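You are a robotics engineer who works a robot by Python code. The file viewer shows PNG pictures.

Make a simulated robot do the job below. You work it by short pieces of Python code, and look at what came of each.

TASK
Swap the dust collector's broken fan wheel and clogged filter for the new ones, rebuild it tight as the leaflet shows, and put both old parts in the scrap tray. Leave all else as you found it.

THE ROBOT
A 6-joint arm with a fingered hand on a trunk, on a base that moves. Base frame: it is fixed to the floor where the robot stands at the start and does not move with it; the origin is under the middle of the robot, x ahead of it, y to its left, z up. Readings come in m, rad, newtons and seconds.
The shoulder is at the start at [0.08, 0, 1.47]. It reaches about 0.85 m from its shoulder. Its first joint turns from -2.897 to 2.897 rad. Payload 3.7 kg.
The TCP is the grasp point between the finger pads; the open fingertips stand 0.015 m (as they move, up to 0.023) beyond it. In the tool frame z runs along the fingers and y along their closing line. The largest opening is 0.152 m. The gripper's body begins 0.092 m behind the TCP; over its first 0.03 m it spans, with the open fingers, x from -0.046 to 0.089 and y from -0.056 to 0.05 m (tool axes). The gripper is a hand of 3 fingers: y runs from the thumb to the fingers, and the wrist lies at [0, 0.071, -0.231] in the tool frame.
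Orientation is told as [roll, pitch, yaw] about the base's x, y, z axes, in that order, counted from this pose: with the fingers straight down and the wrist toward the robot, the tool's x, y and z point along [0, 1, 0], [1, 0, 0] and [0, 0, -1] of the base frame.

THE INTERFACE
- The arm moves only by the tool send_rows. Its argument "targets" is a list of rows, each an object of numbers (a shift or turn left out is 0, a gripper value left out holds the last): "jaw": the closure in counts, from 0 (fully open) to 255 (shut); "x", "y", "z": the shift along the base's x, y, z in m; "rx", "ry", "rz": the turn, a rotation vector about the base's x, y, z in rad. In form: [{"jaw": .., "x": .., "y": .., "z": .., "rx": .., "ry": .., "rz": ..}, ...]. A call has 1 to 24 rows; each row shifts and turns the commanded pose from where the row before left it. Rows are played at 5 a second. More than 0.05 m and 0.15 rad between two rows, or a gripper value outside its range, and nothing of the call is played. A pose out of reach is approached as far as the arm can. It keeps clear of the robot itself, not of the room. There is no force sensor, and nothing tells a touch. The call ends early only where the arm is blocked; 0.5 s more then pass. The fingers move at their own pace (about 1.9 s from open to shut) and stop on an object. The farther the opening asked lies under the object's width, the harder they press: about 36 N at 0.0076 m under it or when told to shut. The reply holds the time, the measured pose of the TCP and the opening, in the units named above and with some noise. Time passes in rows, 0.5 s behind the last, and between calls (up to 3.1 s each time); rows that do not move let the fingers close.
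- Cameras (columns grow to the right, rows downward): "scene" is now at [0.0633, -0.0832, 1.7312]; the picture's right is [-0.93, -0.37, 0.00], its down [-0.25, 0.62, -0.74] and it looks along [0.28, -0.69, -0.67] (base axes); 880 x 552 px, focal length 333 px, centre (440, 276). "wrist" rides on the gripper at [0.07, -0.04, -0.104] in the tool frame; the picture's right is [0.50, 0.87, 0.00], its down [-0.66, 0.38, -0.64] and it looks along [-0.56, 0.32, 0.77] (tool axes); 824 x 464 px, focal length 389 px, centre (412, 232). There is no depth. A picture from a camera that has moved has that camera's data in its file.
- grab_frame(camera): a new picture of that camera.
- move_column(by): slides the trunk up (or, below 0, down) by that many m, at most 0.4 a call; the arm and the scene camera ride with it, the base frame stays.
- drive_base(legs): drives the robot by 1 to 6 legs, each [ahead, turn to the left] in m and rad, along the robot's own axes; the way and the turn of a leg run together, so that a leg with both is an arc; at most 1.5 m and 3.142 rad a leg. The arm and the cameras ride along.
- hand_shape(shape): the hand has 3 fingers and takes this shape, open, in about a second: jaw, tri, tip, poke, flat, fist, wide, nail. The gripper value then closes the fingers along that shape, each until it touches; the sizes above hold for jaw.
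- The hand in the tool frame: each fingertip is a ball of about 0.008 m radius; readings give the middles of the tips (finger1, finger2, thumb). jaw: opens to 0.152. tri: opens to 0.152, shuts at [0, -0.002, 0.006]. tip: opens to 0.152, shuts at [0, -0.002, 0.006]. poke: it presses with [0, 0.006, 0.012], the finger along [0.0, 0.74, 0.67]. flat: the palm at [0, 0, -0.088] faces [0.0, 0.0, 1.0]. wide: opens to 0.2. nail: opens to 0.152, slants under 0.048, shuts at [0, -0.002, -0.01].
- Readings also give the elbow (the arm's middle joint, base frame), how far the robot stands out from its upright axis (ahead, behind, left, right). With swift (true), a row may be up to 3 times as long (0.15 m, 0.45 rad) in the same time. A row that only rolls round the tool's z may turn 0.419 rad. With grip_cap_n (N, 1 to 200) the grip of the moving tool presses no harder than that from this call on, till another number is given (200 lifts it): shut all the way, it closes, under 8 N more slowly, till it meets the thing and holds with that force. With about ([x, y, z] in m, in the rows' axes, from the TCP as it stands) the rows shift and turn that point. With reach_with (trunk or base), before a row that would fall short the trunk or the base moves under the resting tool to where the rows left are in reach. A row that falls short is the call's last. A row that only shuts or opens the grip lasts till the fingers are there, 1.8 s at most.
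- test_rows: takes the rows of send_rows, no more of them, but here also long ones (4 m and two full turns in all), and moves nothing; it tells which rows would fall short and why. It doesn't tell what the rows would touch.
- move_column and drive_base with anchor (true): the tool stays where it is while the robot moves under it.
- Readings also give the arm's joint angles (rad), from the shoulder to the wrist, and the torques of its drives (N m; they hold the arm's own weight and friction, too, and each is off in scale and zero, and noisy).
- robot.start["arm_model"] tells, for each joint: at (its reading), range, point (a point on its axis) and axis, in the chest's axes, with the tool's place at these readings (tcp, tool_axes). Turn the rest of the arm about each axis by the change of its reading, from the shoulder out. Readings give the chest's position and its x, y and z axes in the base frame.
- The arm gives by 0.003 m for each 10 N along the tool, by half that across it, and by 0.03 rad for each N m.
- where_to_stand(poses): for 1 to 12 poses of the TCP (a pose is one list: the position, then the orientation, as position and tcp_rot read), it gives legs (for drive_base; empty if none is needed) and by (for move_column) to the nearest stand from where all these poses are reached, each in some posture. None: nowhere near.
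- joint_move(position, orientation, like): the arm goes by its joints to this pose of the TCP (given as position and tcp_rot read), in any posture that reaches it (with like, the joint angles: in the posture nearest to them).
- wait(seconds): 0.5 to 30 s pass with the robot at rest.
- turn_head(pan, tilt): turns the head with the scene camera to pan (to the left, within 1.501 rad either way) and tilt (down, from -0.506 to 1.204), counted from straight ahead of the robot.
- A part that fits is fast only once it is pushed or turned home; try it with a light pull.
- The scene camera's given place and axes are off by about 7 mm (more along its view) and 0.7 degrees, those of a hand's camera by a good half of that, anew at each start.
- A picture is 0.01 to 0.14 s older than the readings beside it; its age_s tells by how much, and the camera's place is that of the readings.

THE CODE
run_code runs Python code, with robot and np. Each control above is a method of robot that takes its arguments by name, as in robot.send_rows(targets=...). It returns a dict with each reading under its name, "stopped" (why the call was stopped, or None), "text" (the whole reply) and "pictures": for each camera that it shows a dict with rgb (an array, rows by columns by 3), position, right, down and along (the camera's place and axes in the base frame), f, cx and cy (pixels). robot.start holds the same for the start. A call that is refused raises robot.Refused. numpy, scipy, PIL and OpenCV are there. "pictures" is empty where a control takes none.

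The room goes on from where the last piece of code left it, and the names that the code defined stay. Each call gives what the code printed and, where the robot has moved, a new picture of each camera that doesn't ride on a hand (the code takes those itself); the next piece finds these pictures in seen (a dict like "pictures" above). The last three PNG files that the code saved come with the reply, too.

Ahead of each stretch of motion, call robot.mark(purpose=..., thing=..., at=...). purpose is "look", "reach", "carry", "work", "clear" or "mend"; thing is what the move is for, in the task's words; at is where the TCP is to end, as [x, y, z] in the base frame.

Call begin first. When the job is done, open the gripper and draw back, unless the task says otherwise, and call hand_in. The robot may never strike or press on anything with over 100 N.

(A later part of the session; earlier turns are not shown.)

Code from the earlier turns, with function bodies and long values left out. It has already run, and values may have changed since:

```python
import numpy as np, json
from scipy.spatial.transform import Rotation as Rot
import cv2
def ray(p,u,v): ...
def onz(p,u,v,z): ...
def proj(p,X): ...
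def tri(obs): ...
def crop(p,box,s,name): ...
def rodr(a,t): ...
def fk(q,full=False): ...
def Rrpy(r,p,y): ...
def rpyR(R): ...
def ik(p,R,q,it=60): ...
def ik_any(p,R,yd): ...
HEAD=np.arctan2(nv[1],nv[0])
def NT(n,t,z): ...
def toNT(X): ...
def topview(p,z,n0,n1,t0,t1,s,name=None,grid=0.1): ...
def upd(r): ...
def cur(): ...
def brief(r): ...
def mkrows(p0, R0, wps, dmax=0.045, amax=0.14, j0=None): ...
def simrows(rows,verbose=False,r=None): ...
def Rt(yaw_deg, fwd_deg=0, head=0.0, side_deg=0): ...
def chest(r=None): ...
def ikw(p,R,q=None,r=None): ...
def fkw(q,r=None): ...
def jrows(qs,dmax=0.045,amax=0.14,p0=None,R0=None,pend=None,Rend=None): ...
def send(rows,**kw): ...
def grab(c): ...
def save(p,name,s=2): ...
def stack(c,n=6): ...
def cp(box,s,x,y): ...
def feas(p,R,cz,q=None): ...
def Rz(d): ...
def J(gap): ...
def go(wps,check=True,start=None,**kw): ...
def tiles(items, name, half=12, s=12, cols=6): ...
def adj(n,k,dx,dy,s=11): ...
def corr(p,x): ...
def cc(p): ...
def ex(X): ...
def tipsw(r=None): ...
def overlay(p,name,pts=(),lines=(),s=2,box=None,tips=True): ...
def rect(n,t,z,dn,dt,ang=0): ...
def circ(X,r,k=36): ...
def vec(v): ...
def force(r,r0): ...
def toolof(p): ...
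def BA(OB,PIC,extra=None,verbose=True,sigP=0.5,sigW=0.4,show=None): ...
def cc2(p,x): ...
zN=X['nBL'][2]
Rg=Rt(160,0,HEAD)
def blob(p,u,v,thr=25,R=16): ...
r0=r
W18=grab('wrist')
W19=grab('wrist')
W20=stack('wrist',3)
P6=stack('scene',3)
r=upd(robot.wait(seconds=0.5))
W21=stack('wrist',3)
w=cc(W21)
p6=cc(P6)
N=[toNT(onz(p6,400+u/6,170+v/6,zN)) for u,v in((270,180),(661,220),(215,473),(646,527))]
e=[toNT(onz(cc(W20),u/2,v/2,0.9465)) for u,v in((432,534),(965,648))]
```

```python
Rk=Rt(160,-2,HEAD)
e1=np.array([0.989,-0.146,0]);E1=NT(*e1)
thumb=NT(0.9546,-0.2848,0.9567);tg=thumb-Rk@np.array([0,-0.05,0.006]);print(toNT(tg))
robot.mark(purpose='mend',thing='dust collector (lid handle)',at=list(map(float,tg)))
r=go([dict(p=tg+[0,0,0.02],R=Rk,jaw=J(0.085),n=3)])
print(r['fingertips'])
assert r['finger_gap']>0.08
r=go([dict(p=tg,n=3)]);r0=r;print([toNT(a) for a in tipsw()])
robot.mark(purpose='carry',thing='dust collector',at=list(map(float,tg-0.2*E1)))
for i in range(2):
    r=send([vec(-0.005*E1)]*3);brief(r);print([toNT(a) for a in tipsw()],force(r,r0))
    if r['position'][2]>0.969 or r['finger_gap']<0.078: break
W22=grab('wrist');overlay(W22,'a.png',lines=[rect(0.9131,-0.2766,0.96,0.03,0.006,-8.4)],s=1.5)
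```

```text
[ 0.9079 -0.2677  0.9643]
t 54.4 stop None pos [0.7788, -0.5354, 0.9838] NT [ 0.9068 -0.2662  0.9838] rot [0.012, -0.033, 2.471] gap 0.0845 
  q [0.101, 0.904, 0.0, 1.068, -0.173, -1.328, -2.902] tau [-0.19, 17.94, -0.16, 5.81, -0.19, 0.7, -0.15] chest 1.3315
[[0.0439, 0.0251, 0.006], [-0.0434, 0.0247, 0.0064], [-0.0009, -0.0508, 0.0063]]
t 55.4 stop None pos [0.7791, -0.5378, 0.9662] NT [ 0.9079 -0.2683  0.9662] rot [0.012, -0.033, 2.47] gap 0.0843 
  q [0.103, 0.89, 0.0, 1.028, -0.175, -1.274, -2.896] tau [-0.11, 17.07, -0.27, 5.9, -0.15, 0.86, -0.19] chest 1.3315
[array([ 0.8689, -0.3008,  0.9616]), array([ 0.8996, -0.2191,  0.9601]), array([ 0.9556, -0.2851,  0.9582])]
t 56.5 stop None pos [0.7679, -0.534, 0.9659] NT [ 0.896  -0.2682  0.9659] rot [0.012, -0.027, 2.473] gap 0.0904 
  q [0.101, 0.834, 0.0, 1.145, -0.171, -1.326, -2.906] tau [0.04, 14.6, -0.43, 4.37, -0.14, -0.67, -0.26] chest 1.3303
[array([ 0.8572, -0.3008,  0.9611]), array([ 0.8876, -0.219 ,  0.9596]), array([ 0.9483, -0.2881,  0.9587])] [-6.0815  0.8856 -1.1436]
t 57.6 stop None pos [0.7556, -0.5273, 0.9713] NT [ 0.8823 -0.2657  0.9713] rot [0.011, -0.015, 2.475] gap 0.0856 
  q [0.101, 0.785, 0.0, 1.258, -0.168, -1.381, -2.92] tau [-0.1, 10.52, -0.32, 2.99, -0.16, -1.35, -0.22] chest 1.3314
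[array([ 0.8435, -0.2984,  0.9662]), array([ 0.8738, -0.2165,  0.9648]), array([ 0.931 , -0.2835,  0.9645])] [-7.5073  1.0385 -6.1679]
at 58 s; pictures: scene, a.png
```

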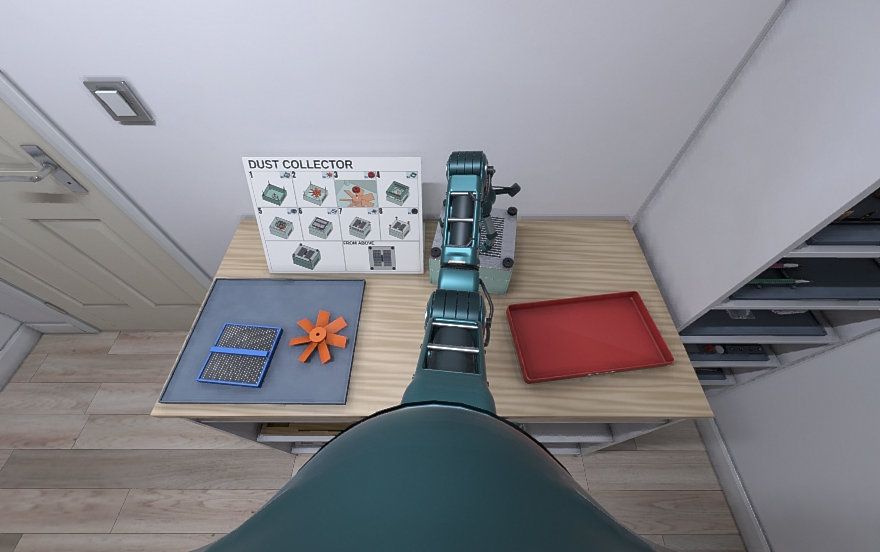

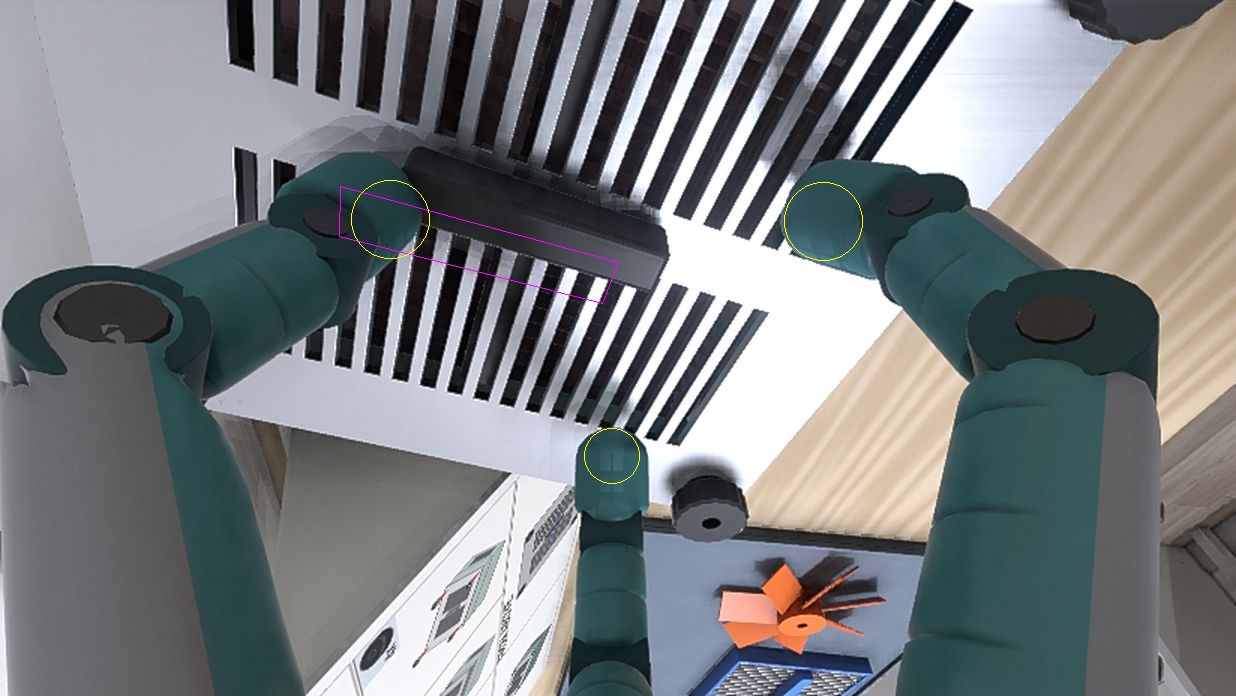

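```python
P7=stack('scene',3);crop(P7,(400,170,560,320),6,'b.png')
w=cc(W22);print(toNT(onz(w,*blob(W22,474,349),zN)))
e=[toNT(onz(w,u/1.5,v/1.5,0.9465)) for u,v in((215,412),(670,505))];print(e,np.degrees(np.arctan2(*(e[0]-e[1])[1::-1])))
r=upd(robot.wait(seconds=0.5));brief(r);print([toNT(a) for a in tipsw()],force(r,r0))
```

```text
[ 0.833  -0.1802  0.9599]
[array([ 0.9949, -0.1967,  0.9465]), array([ 0.8441, -0.1698,  0.9465])] -10.095189643875152
t 58.1 stop None pos [0.7558, -0.5268, 0.9705] NT [ 0.8823 -0.2652  0.9705] rot [0.01, -0.012, 2.474] gap 0.0862 
  q [0.099, 0.782, 0.0, 1.265, -0.171, -1.382, -2.918] tau [0.13, 10.53, -0.31, 2.76, -0.17, -1.03, -0.23] chest 1.3312
[array([ 0.8436, -0.2978,  0.9652]), array([ 0.8739, -0.2159,  0.964 ]), array([ 0.931 , -0.2831,  0.9639])] [-5.8124  0.5276 -7.5141]
at 58 s; pictures: scene, b.png
```

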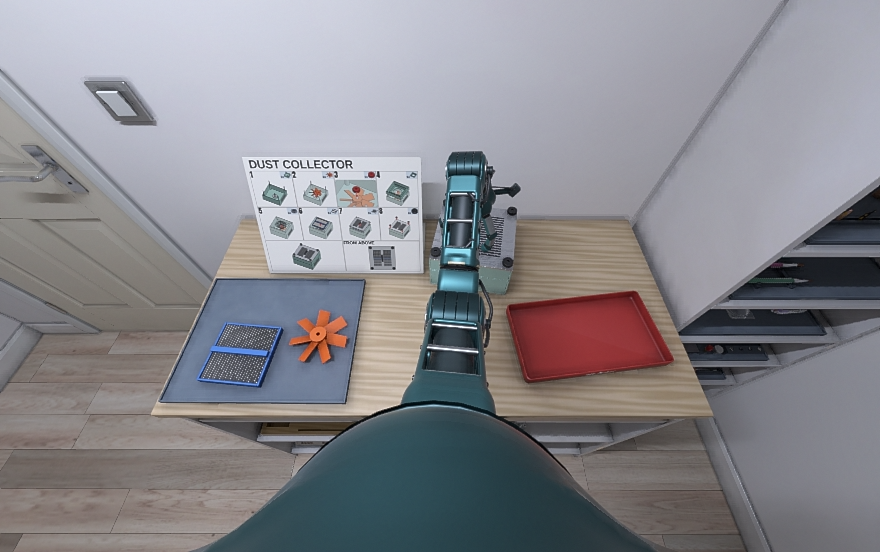

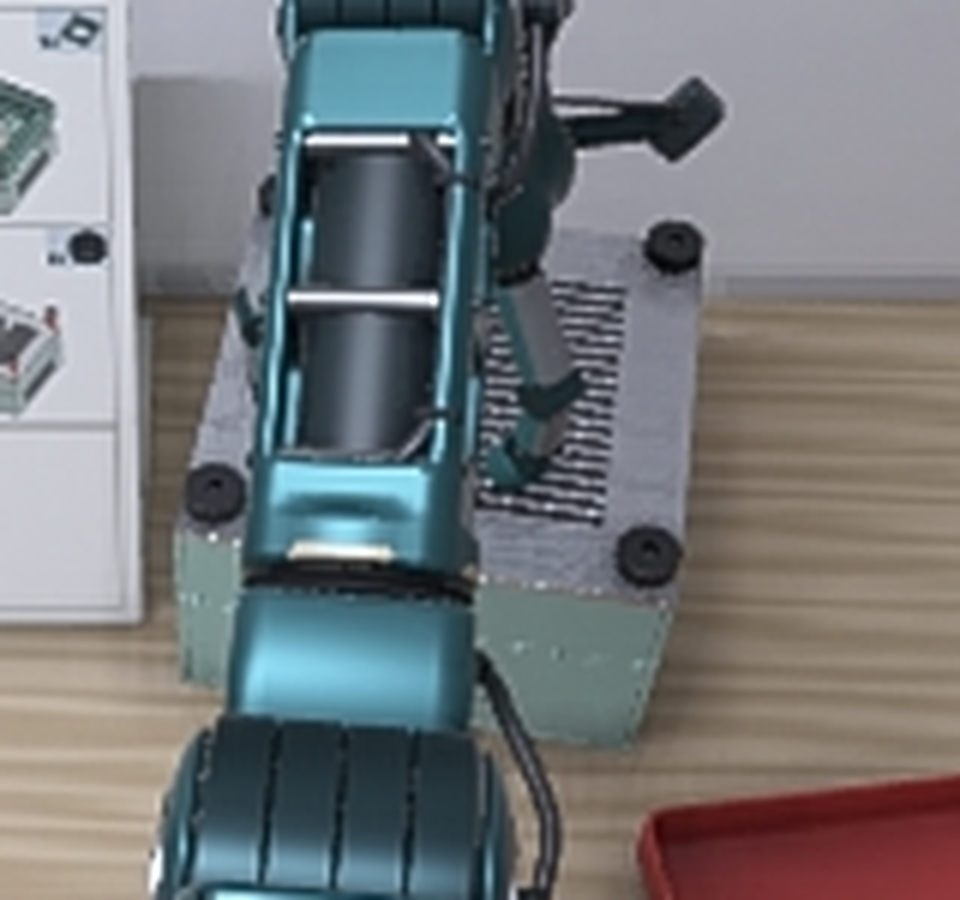

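```python
robot.mark(purpose='mend',thing='dust collector (rear wall)',at=list(map(float,NT(0.905,-0.26,0.95))))
r=send([vec(NT(0.008,0,0.012)),vec(NT(0.008,0,0.02))]);brief(r)
r=upd(robot.hand_shape(shape='wide'));brief(r);print(r['fingertips'])
W23=grab('wrist');overlay(W23,'a.png',lines=[rect(0.9026,-0.28,0.9465,0.0985,0.0985,-10)],s=1.5)
def Rlean(yaw,lean):
    # lean about the tool x: positive lowers the thumb
    return Rt(yaw,0,HEAD)@Rot.from_euler('x',-np.radians(lean)).as_matrix()
for ln in (8,10,12):
    Rk=Rlean(158,ln);tips=np.array(r['fingertips'])@Rk.T
    th=NT(1.013,-0.295,0.958-(tips[0,2]-tips[2,2]));tg=th-tips[2]
    print(ln,toNT(tg),[toNT(tg+a) for a in tips],feas(tg,Rk,1.331),feas(tg-NT(0.185,-0.03,0),Rk,1.331))
```

```text
t 59.1 stop None pos [0.7692, -0.5308, 0.9992] NT [ 0.8963 -0.2648  0.9992] rot [0.015, -0.033, 2.471] gap 0.0832 
  q [0.099, 0.878, 0.0, 1.178, -0.171, -1.412, -2.918] tau [-0.23, 17.69, -0.36, 5.71, -0.18, 0.83, -0.12] chest 1.3312
t 60.0 stop None pos [0.7692, -0.5324, 0.9983] NT [ 0.8968 -0.2663  0.9983] rot [0.015, -0.033, 2.471] gap 0.1794 
  q [0.098, 0.88, 0.0, 1.175, -0.171, -1.408, -2.918] tau [0.09, 16.89, -0.38, 5.82, -0.13, 0.74, -0.18] chest 1.3312
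[[0.0923, 0.0541, -0.0082], [-0.0942, 0.0546, -0.0079], [0.001, -0.1061, -0.0085]]
8 [ 0.9149 -0.2543  0.9424] [array([ 0.8317, -0.3202,  0.958 ]), array([ 0.901 , -0.1471,  0.9578]), array([ 1.013, -0.295,  0.936])] (np.float64(0.18), array([ 0.0893,  1.0279,  0.    ,  0.6602, -0.1704, -1.1548, -2.818 ])) (np.float64(0.11), array([ 0.0536,  0.413 ,  0.    ,  1.8861, -0.1774, -1.7626, -2.8905]))
10 [ 0.9151 -0.2544  0.9405] [array([ 0.8325, -0.3205,  0.958 ]), array([ 0.9018, -0.1474,  0.9578]), array([ 1.013 , -0.295 ,  0.9305])] (np.float64(0.19), array([ 0.0937,  1.0982,  0.    ,  0.5034, -0.1625, -1.1018, -2.8122])) (np.float64(0.11), array([ 0.0607,  0.4318,  0.    ,  1.8497, -0.1643, -1.7781, -2.8911]))
12 [ 0.9155 -0.2545  0.9387] [array([ 0.8335, -0.3209,  0.958 ]), array([ 0.9028, -0.1478,  0.9578]), array([ 1.013, -0.295,  0.925])] (-1, array([ 0.098 ,  1.2158,  0.    ,  0.2359, -0.1613, -0.9813, -2.7951])) (np.float64(0.11), array([ 0.0677,  0.4508,  0.    ,  1.8114, -0.1514, -1.792 , -2.8914]))
at 60 s; pictures: scene, a.png
```

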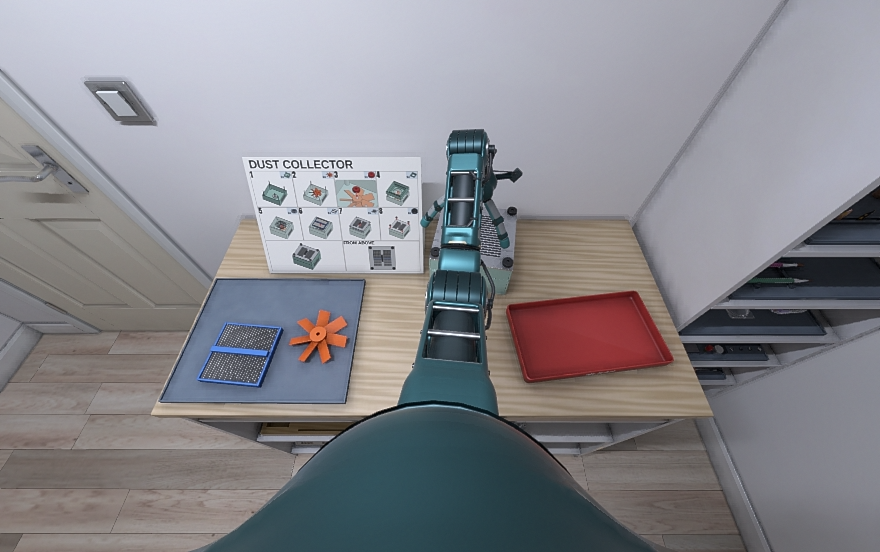

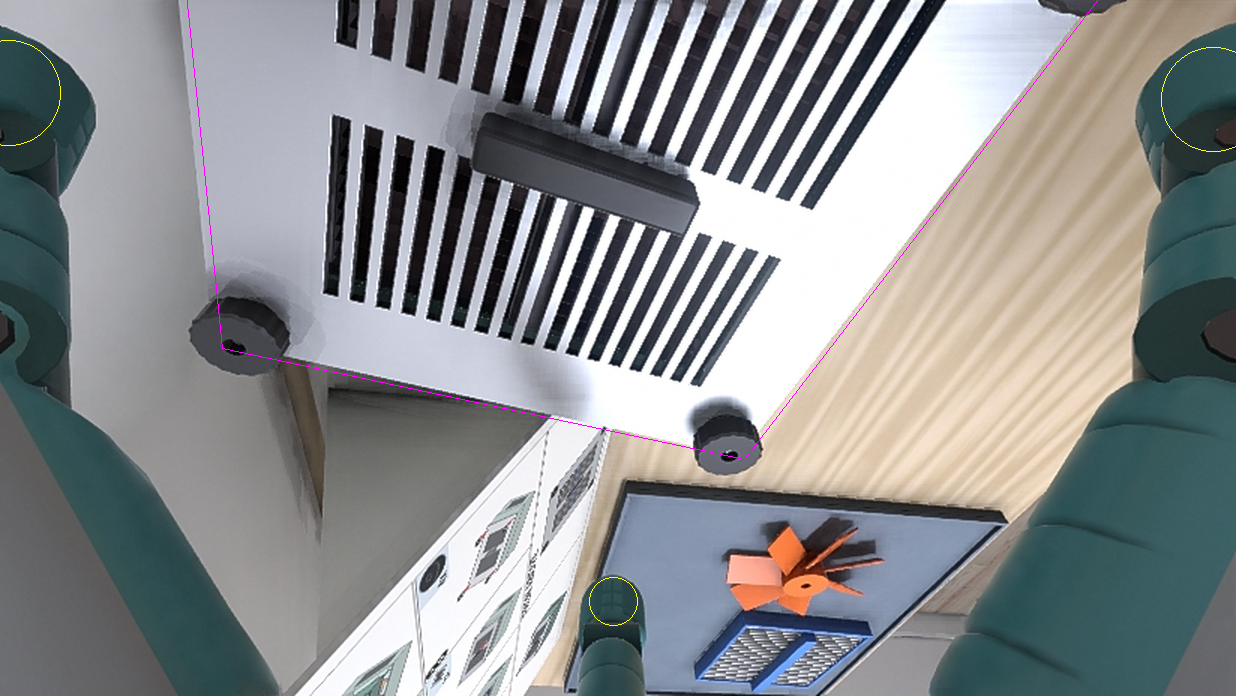

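```python
Rk=Rlean(158,9);tips=np.array([[0.0945,0.0545,-0.009],[-0.0945,0.0545,-0.009],[0,-0.109,-0.009]])@Rk.T
th=NT(1.017,-0.303,0.9595-(tips[0,2]-tips[2,2]));tg=th-tips[2];print(toNT(tg),[toNT(tg+a) for a in tips])
robot.mark(purpose='reach',thing='dust collector (rear wall)',at=list(map(float,tg)))
r=go([dict(p=tg+[0,0,0.04],R=Rk,n=3),dict(p=tg,n=4)]);r0=r;print(r['fingertips'],[toNT(a) for a in tipsw()])
W24=grab('wrist');save(W24,'a.png',1.5)
D=NT(-np.cos(np.radians(17)),np.sin(np.radians(17)),0)
robot.mark(purpose='carry',thing='dust collector',at=list(map(float,tg+0.105*D)))
r=send([vec(0.006*D)]*2+[vec(0.009*D)]*4);brief(r);print([toNT(a) for a in tipsw()],force(r,r0))
W25=grab('wrist');overlay(W25,'b.png',lines=[rect(0.904,-0.28,0.9465,0.0985,0.0985,-10)],s=1.5)
```

```text
[ 0.9159 -0.2621  0.9421] [array([ 0.8319, -0.3301,  0.9595]), array([ 0.9027, -0.1549,  0.9595]), array([ 1.017 , -0.303 ,  0.9339])]
t 62.0 stop None pos [0.7861, -0.531, 0.9417] NT [ 0.9124 -0.2597  0.9417] rot [0.0, -0.152, 2.442] gap 0.1989 
  q [0.101, 1.042, 0.0, 0.63, -0.161, -1.148, -2.833] tau [-0.13, 18.12, -0.28, 6.27, -0.12, 0.6, -0.15] chest 1.3312
[[0.0937, 0.0536, -0.0096], [-0.0944, 0.0551, -0.0095], [0.0002, -0.1091, -0.0112]] [array([ 0.8296, -0.3274,  0.9593]), array([ 0.8985, -0.1523,  0.9594]), array([ 1.0139, -0.3008,  0.9363])]
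t 63.7 stop None pos [0.7528, -0.5059, 0.9395] NT [ 0.8729 -0.2462  0.9395] rot [-0.001, -0.157, 2.455] gap 0.1995 
  q [0.086, 0.827, 0.0, 1.086, -0.148, -1.389, -2.864] tau [0.16, 14.82, -0.29, 4.94, -0.25, -1.72, -0.17] chest 1.3301
[array([ 0.7911, -0.315 ,  0.9573]), array([ 0.8577, -0.1391,  0.9576]), array([ 0.9763, -0.2864,  0.9354])] [-9.2639  1.1189  0.949 ]
at 64 s; pictures: scene, a.png, b.png
```

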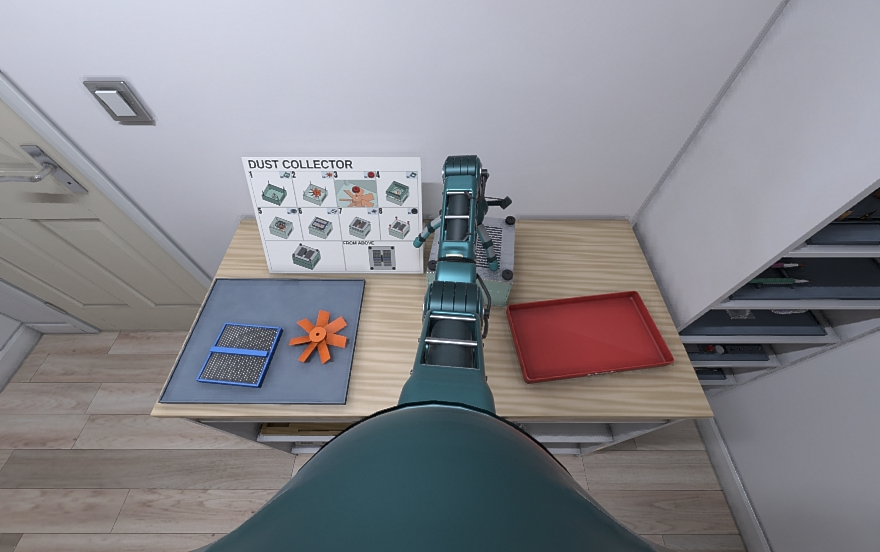

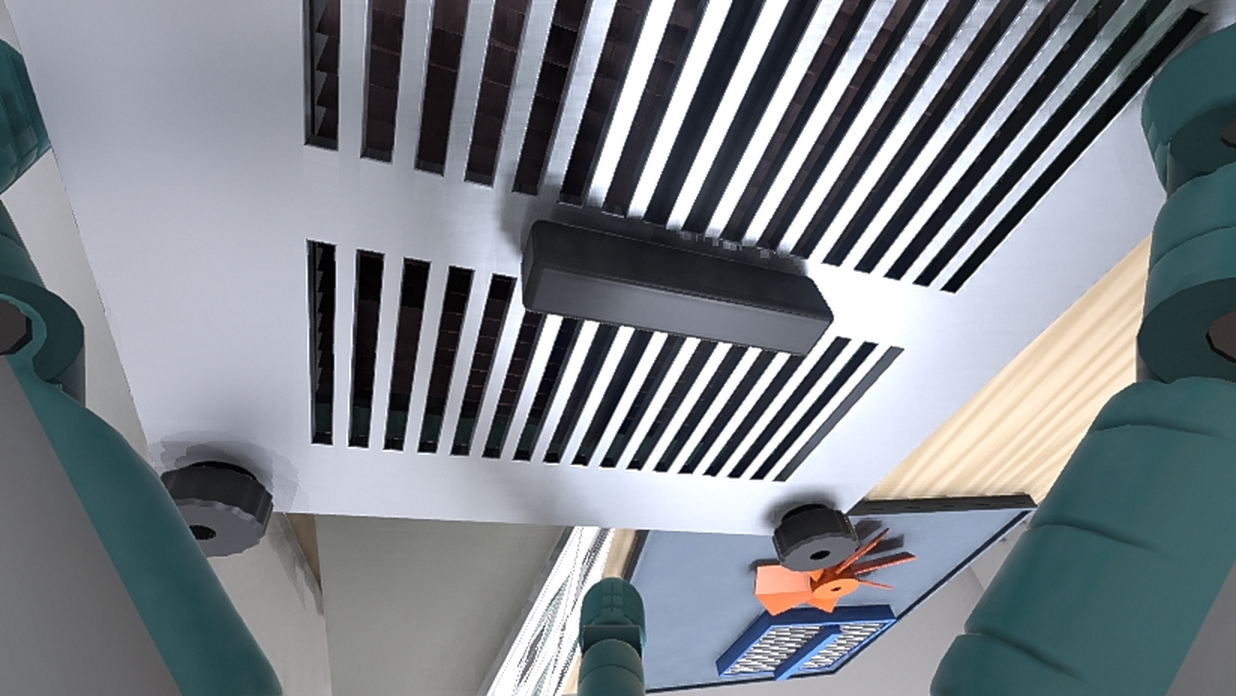

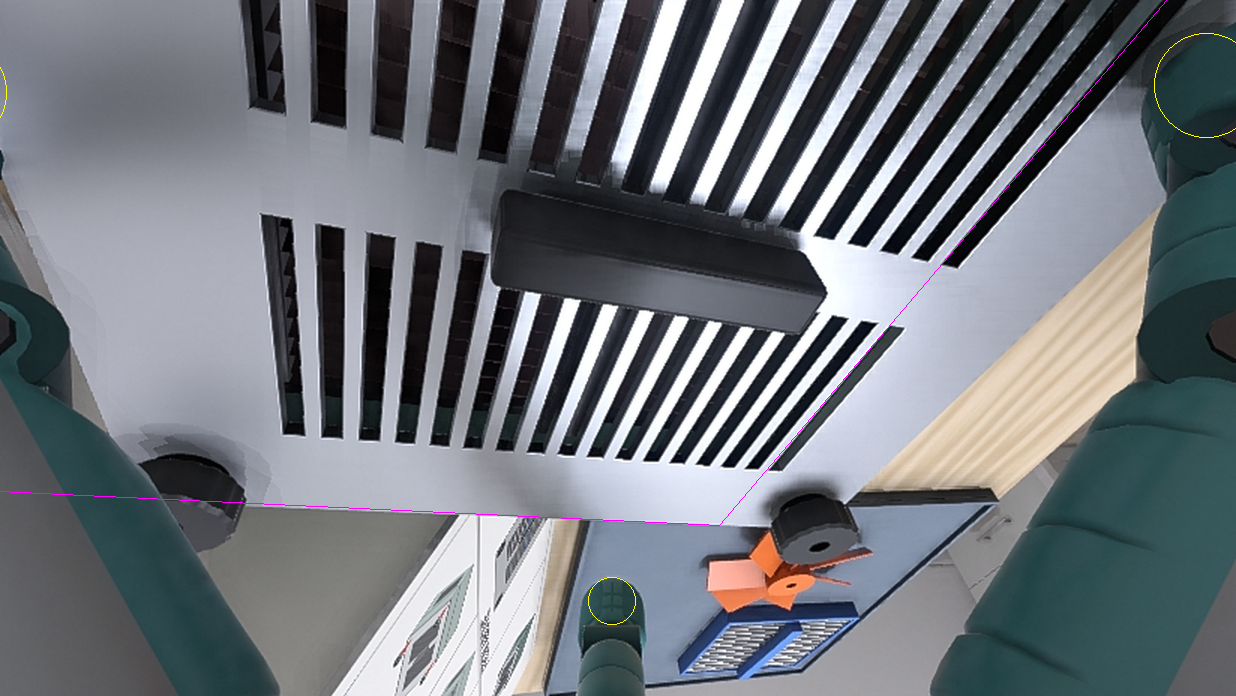

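```python
P8=stack('scene',3);crop(P8,(400,190,560,340),6,'b.png')
p8=cc(P8)
def dark(p,u,v,R=9,thr=75):
    g=p['rgb'].astype(float).max(2);u0,v0=int(u)-R,int(v)-R
    m=(g[v0:v0+2*R,u0:u0+2*R]<thr).astype(np.uint8);n,lab,st,ce=cv2.connectedComponentsWithStats(m)
    i=1+np.argmax(st[1:,4]);return ce[i]+[u0+.5,v0+.5]
fr=toNT(onz(p8,*dark(P8,507,275),0.955));br=toNT(onz(p8,*dark(P8,510.5,220),0.955));print(fr,br,np.linalg.norm(fr-br),np.degrees(np.arctan2(*(br-fr)[1::-1])))
print(toNT(onz(cc(W25),*blob(W25,546,365,R=10),zN)))
```

```text
[ 0.7693 -0.343   0.955 ] [ 0.9389 -0.3697  0.955 ] 0.17171013504880794 -8.955451332946932
[ 0.797  -0.1744  0.9599]
at 64 s; pictures: b.png
```

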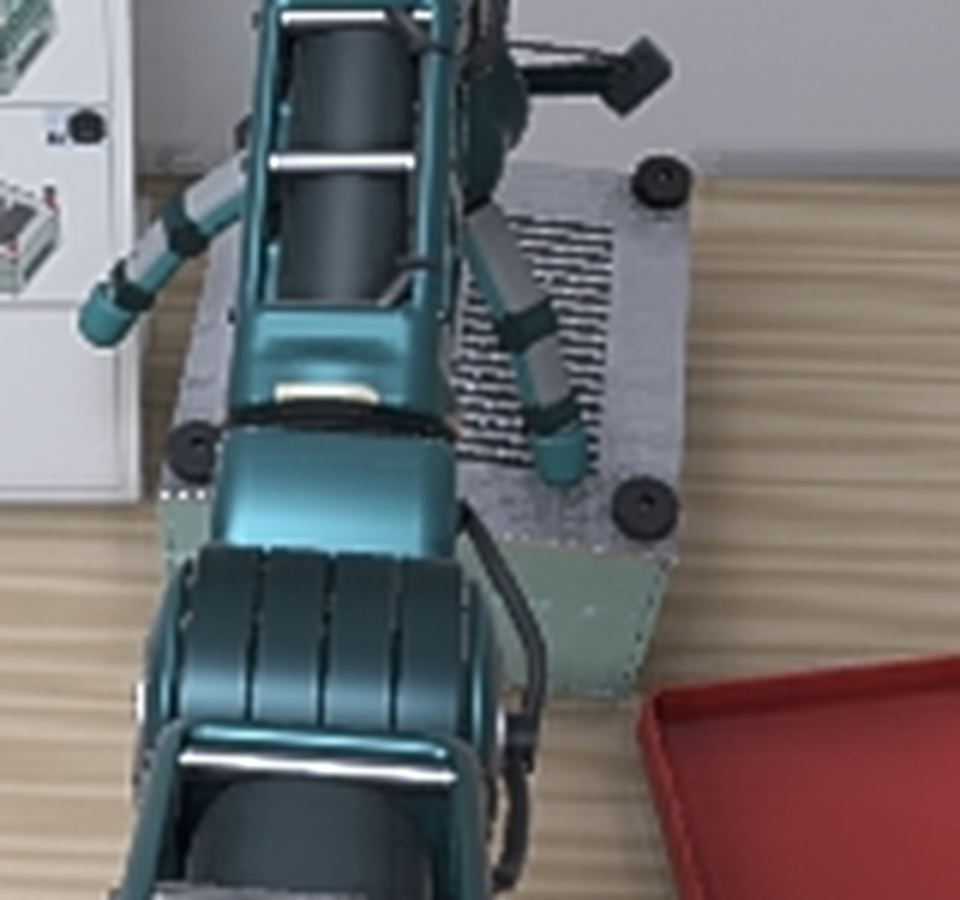

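```python
Rk2=Rlean(147,9);T=np.array([[0.0945,0.0545,-0.009],[-0.0945,0.0545,-0.009],[0,-0.109,-0.009]]);tips=T@Rk2.T
th=NT(0.976,-0.322,0.9345);tg=th-tips[2];print(toNT(tg),[toNT(tg+a) for a in tips])
p0,R0=cur()
r=go([dict(p=p0+NT(0.011,-0.003,0.002),n=1),dict(p=tg+NT(0.004,0,0),R=Rk2,n=3)]);print([toNT(a) for a in tipsw()])
D=NT(-np.cos(np.radians(15)),np.sin(np.radians(15)),0)
r=send([vec(0.007*D)]*2+[vec(0.009*D)]*3);brief(r);print([toNT(a) for a in tipsw()],force(r,r0))
P9=stack('scene',3);crop(P9,(400,190,560,340),6,'b.png')
```

```text
[ 0.8845 -0.2626  0.9427] [array([ 0.7891, -0.3133,  0.9601]), array([ 0.892 , -0.1548,  0.9601]), array([ 0.976 , -0.322 ,  0.9345])]
t 65.2 stop None pos [0.759, -0.5256, 0.9445] NT [ 0.885  -0.263   0.9445] rot [0.001, -0.157, 2.236] gap 0.1986 
  q [0.103, 0.901, 0.0, 0.944, -0.25, -1.363, -2.662] tau [0.37, 17.78, -0.21, 5.75, -0.14, 0.65, -0.2] chest 1.3315
[array([ 0.7902, -0.3124,  0.9625]), array([ 0.8934, -0.1551,  0.9624]), array([ 0.9747, -0.3224,  0.9373])]
t 66.7 stop None pos [0.7285, -0.5059, 0.945] NT [ 0.8498 -0.2538  0.945 ] rot [-0.005, -0.145, 2.247] gap 0.1994 
  q [0.089, 0.752, 0.0, 1.257, -0.246, -1.508, -2.697] tau [-1.43, 10.25, -0.19, 3.47, 0.31, -2.47, -0.23] chest 1.3319
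[array([ 0.7553, -0.3041,  0.9618]), array([ 0.8569, -0.1458,  0.9628]), array([ 0.9447, -0.3152,  0.9423])] [-11.0217   3.7293  -4.8962]
at 67 s; pictures: scene, b.png
```

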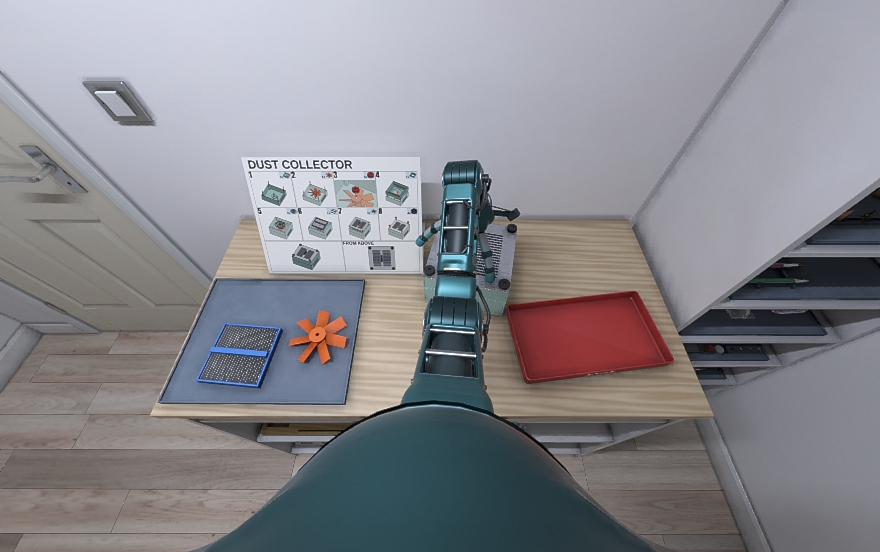

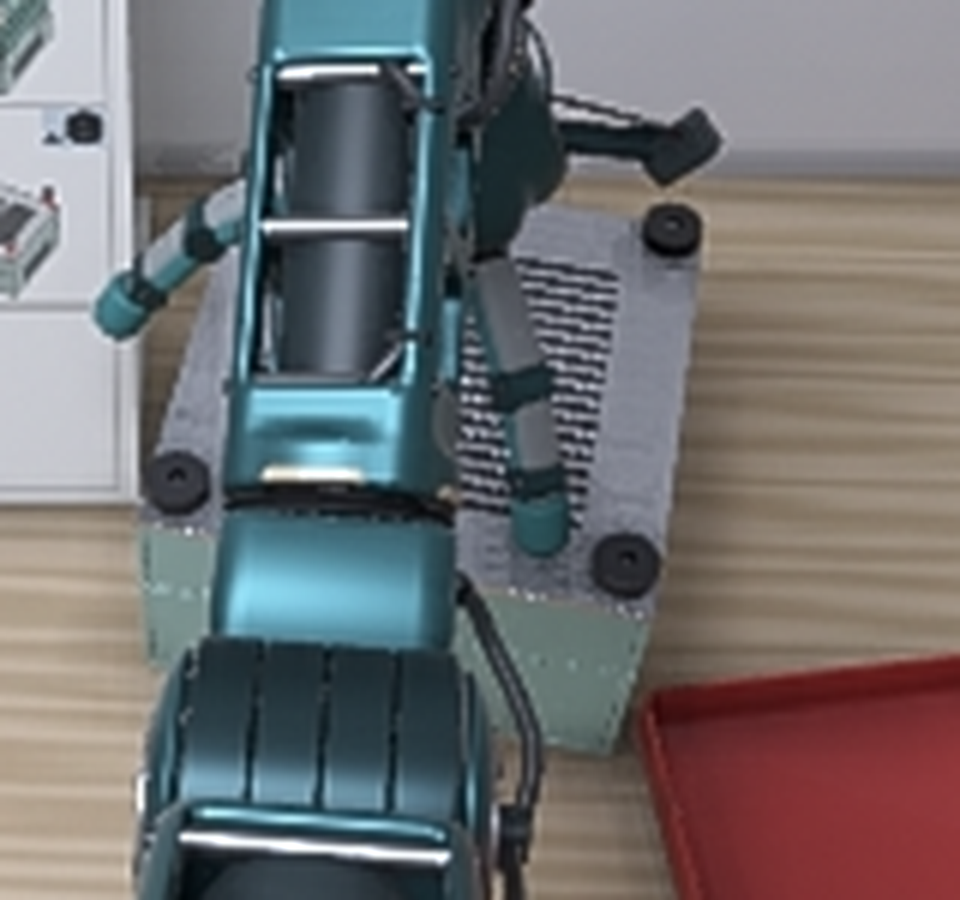

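```python
p9=cc(P9);print([toNT(onz(p9,*dark(P9,u,v,R=7),0.955)) for u,v in((504.3,284),(429.5,270.2),(512,228))])
r=send([vec(0.009*D+[0,0,-0.002])]*3+[vec(0.004*D)]);brief(r);print([toNT(a) for a in tipsw()],force(r,r0))
robot.mark(purpose='clear',thing='dust collector',at=list(map(float,NT(0.83,-0.25,1.02))))
r=send([vec(-0.012*D+[0,0,0.004]),vec(-0.006*D+[0,0,0.025]),dict(z=0.035),dict(z=0.02)]);brief(r)
W26=stack('wrist',2);save(W26,'a.png');P10=stack('scene',3);crop(P10,(400,190,560,340),6,'b.png')
```

```text
[array([ 0.7442, -0.3327,  0.955 ]), array([ 0.7832, -0.1657,  0.955 ]), array([ 0.9115, -0.3714,  0.955 ])]
t 68.0 stop None pos [0.7018, -0.4895, 0.9384] NT [ 0.8194 -0.2465  0.9384] rot [-0.005, -0.151, 2.247] gap 0.1993 
  q [0.08, 0.656, 0.0, 1.424, -0.25, -1.585, -2.707] tau [-1.31, 10.57, -0.28, 4.51, 0.12, -1.6, -0.12] chest 1.3319
[array([ 0.7249, -0.2969,  0.9555]), array([ 0.8265, -0.1386,  0.9565]), array([ 0.9083, -0.3054,  0.932 ])] [-7.4558  2.6644 -5.3125]
t 69.2 stop None pos [0.7126, -0.495, 1.0229] NT [ 0.8313 -0.2484  1.0229] rot [-0.002, -0.156, 2.238] gap 0.1992 
  q [0.082, 0.817, 0.0, 1.44, -0.258, -1.763, -2.747] tau [0.5, 16.41, -0.16, 5.22, -0.11, 0.54, -0.22] chest 1.3311
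at 69 s; pictures: scene, a.png, b.png
```

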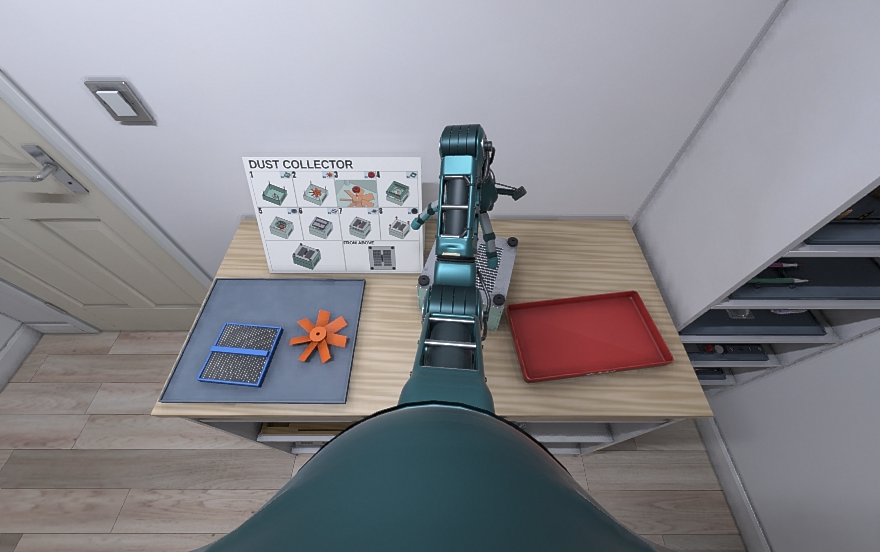

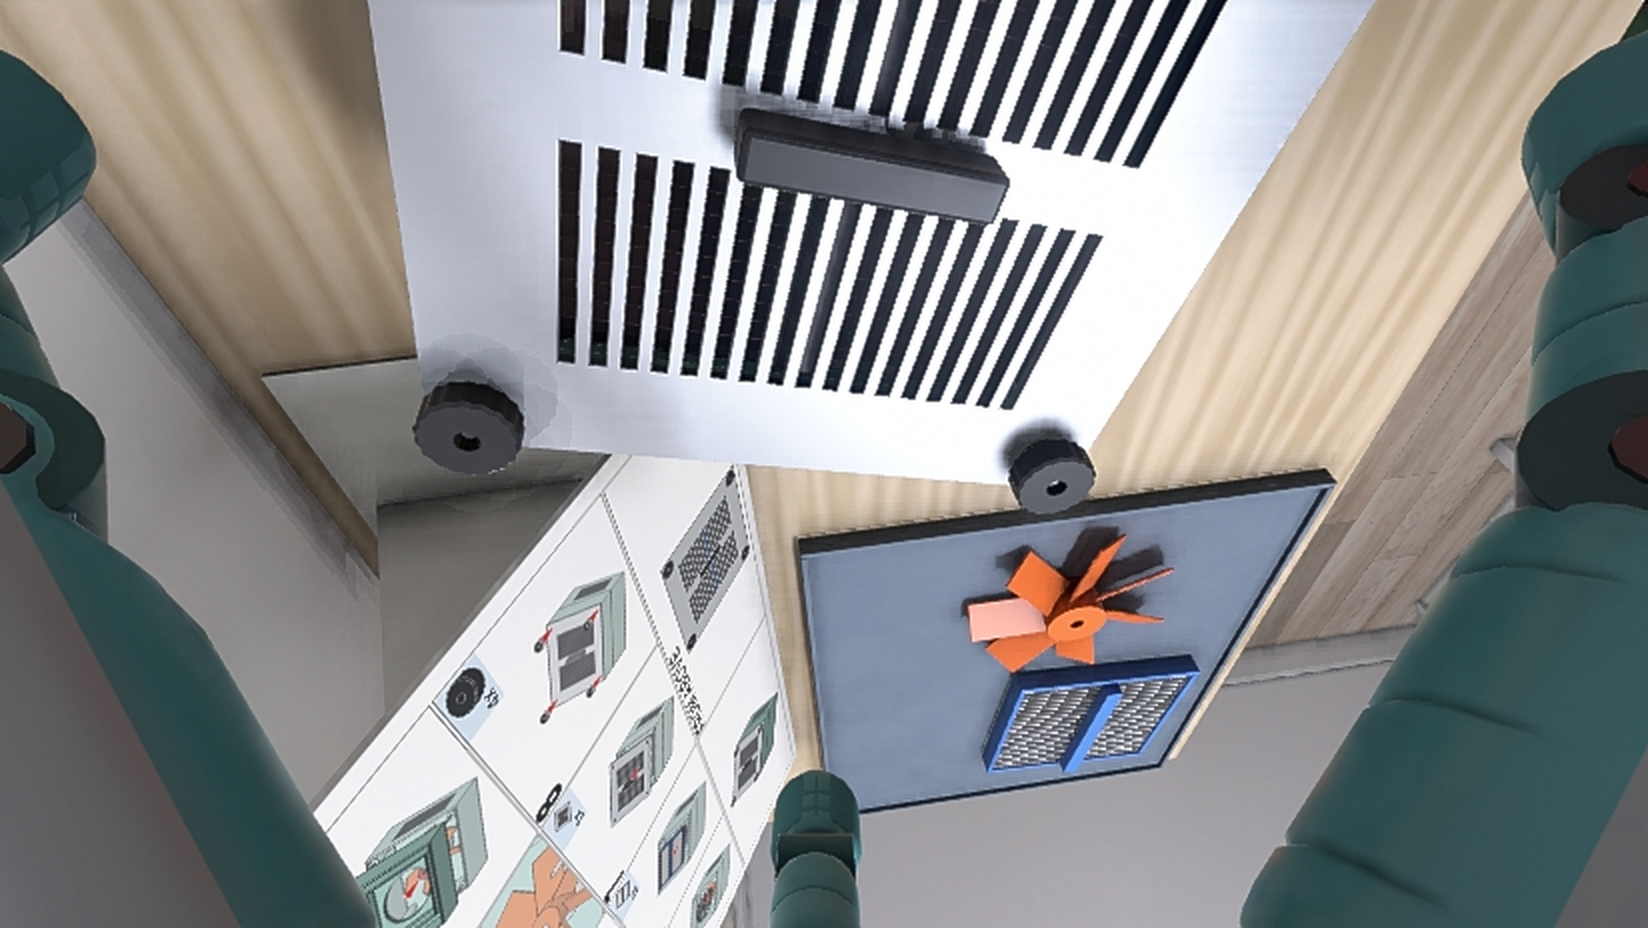

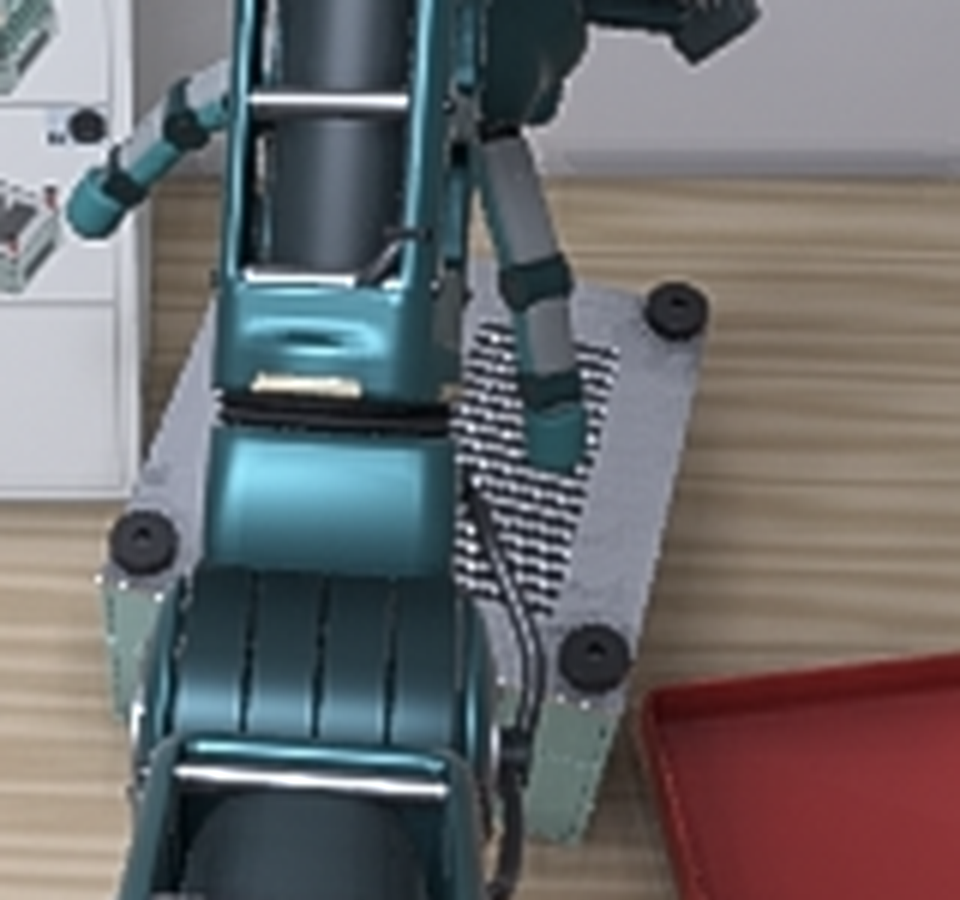

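```python
w=cc(W26);p10=cc(P10)
bl=toNT(onz(w,233,220.3,zN));fl=toNT(onz(w,528,244,zN));print(bl,fl,np.linalg.norm(bl-fl),np.degrees(np.arctan2(*(bl-fl)[1::-1])))
print([toNT(onz(p10,*dark(P10,u,v,R=7),0.955)) for u,v in((499,299.5),(424,280.5),(513,241.8))])
e1=(bl-fl)/np.linalg.norm(bl-fl);e2=np.array([-e1[1],e1[0],0]);cen=(bl+fl)/2-0.086*e2
NUT={k:NT(*(cen+0.086*(a*e1+b*e2))) for k,a,b in(('FL',-1,1),('FR',-1,-1),('BL',1,1),('BR',1,-1))}
print(cen,{k:toNT(v) for k,v in NUT.items()})
def yrange(p,cz,m=0.04):
    ok=[];q=None
    for yd in range(186,20,-3):
        f_,qq=feas(p,Rt(yd,0,HEAD),cz,q)
        if f_>=m: ok.append(yd);q=qq
    return (ok[-1],ok[0],ok[0]-ok[-1]) if ok else None
for cz in (1.478,1.44,1.40,1.36,1.33,1.30,1.27):
    print(cz,{k:yrange(v+[0,0,0.002],cz) for k,v in NUT.items()})
```

```text
[ 0.9178 -0.2055  0.9599] [ 0.753  -0.1545  0.9599] 0.17250891782363276 -17.194698322188163
[array([ 0.703 , -0.3173,  0.955 ]), array([ 0.7531, -0.154 ,  0.955 ]), array([ 0.8667, -0.3672,  0.955 ])]
[ 0.81   -0.2621  0.9599] {'FL': array([ 0.7533, -0.1545,  0.9599]), 'FR': array([ 0.7024, -0.3188,  0.9599]), 'BL': array([ 0.9176, -0.2054,  0.9599]), 'BR': array([ 0.8668, -0.3697,  0.9599])}
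1.478 {'FL': (72, 174, 102), 'FR': (57, 153, 96), 'BL': None, 'BR': (123, 153, 30)}
1.44 {'FL': (84, 174, 90), 'FR': (69, 150, 81), 'BL': (144, 171, 27), 'BR': (105, 153, 48)}
1.4 {'FL': (96, 174, 78), 'FR': (81, 150, 69), 'BL': (126, 171, 45), 'BR': (90, 153, 63)}
1.36 {'FL': (108, 171, 63), 'FR': (90, 150, 60), 'BL': (114, 168, 54), 'BR': (81, 153, 72)}
1.33 {'FL': (117, 171, 54), 'FR': (102, 147, 45), 'BL': (108, 168, 60), 'BR': (75, 150, 75)}
1.3 {'FL': (126, 171, 45), 'FR': (114, 147, 33), 'BL': (105, 168, 63), 'BR': (69, 150, 81)}
1.27 {'FL': (138, 168, 30), 'FR': (132, 144, 12), 'BL': (99, 168, 69), 'BR': (66, 150, 84)}
at 69 s; pictures: none, as the robot has not moved
```

```python
r=upd(robot.hand_shape(shape='tri'));print(r['fingertips'],r['finger_gap'])
Nb=NUT['BR']
robot.mark(purpose='reach',thing='rear right lid nut',at=[float(Nb[0]),float(Nb[1]),0.962])
print(yrange(Nb+[0,0,0.002],1.28),yrange(Nb+[0,0,0.03],1.28))
r=go([dict(p=[Nb[0],Nb[1],1.04],R=Rt(100,0,HEAD),jaw=J(0.044),n=7)]);print(r['fingertips'])
W27=stack('wrist',2)
r=upd(robot.move_column(by=-0.05));brief(r);print(r['fingertips'])
W28=stack('wrist',2)
overlay(W27,'a.png',pts=[Nb],lines=[circ(Nb,0.013)],s=1.5,tips=False);overlay(W28,'b.png',pts=[Nb],lines=[circ(Nb,0.013)],s=1.5)
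```

```text
[[0.074, 0.0428, 0.0056], [-0.0737, 0.0433, 0.0057], [0.0003, -0.0841, 0.0055]] 0.1519
(66, 150, 84) (63, 150, 87)
t 72.0 stop None pos [0.7072, -0.623, 1.0379] NT [ 0.8661 -0.3717  1.0379] rot [-0.003, 0.004, 1.426] gap 0.0529 
  q [0.204, 1.012, 0.0, 1.035, -0.653, -1.712, -2.15] tau [-0.33, 17.5, -0.21, 6.06, -0.52, 0.56, -0.19] chest 1.3311
[[0.0286, 0.0164, 0.0057], [-0.028, 0.0161, 0.0056], [-0.0001, -0.0365, 0.0061]]
t 73.2 stop None pos [0.707, -0.622, 0.9894] NT [ 0.8656 -0.3708  0.9894] rot [-0.003, 0.006, 1.428] gap 0.0431 
  q [0.202, 1.014, 0.0, 1.038, -0.653, -1.712, -2.154] tau [0.09, 17.59, -0.36, 5.43, -0.41, 0.65, -0.13] chest 1.2812
[[0.0262, 0.0148, 0.0066], [-0.025, 0.0149, 0.0062], [0.0005, -0.0304, 0.0058]]
at 73 s; pictures: scene, a.png, b.png
```

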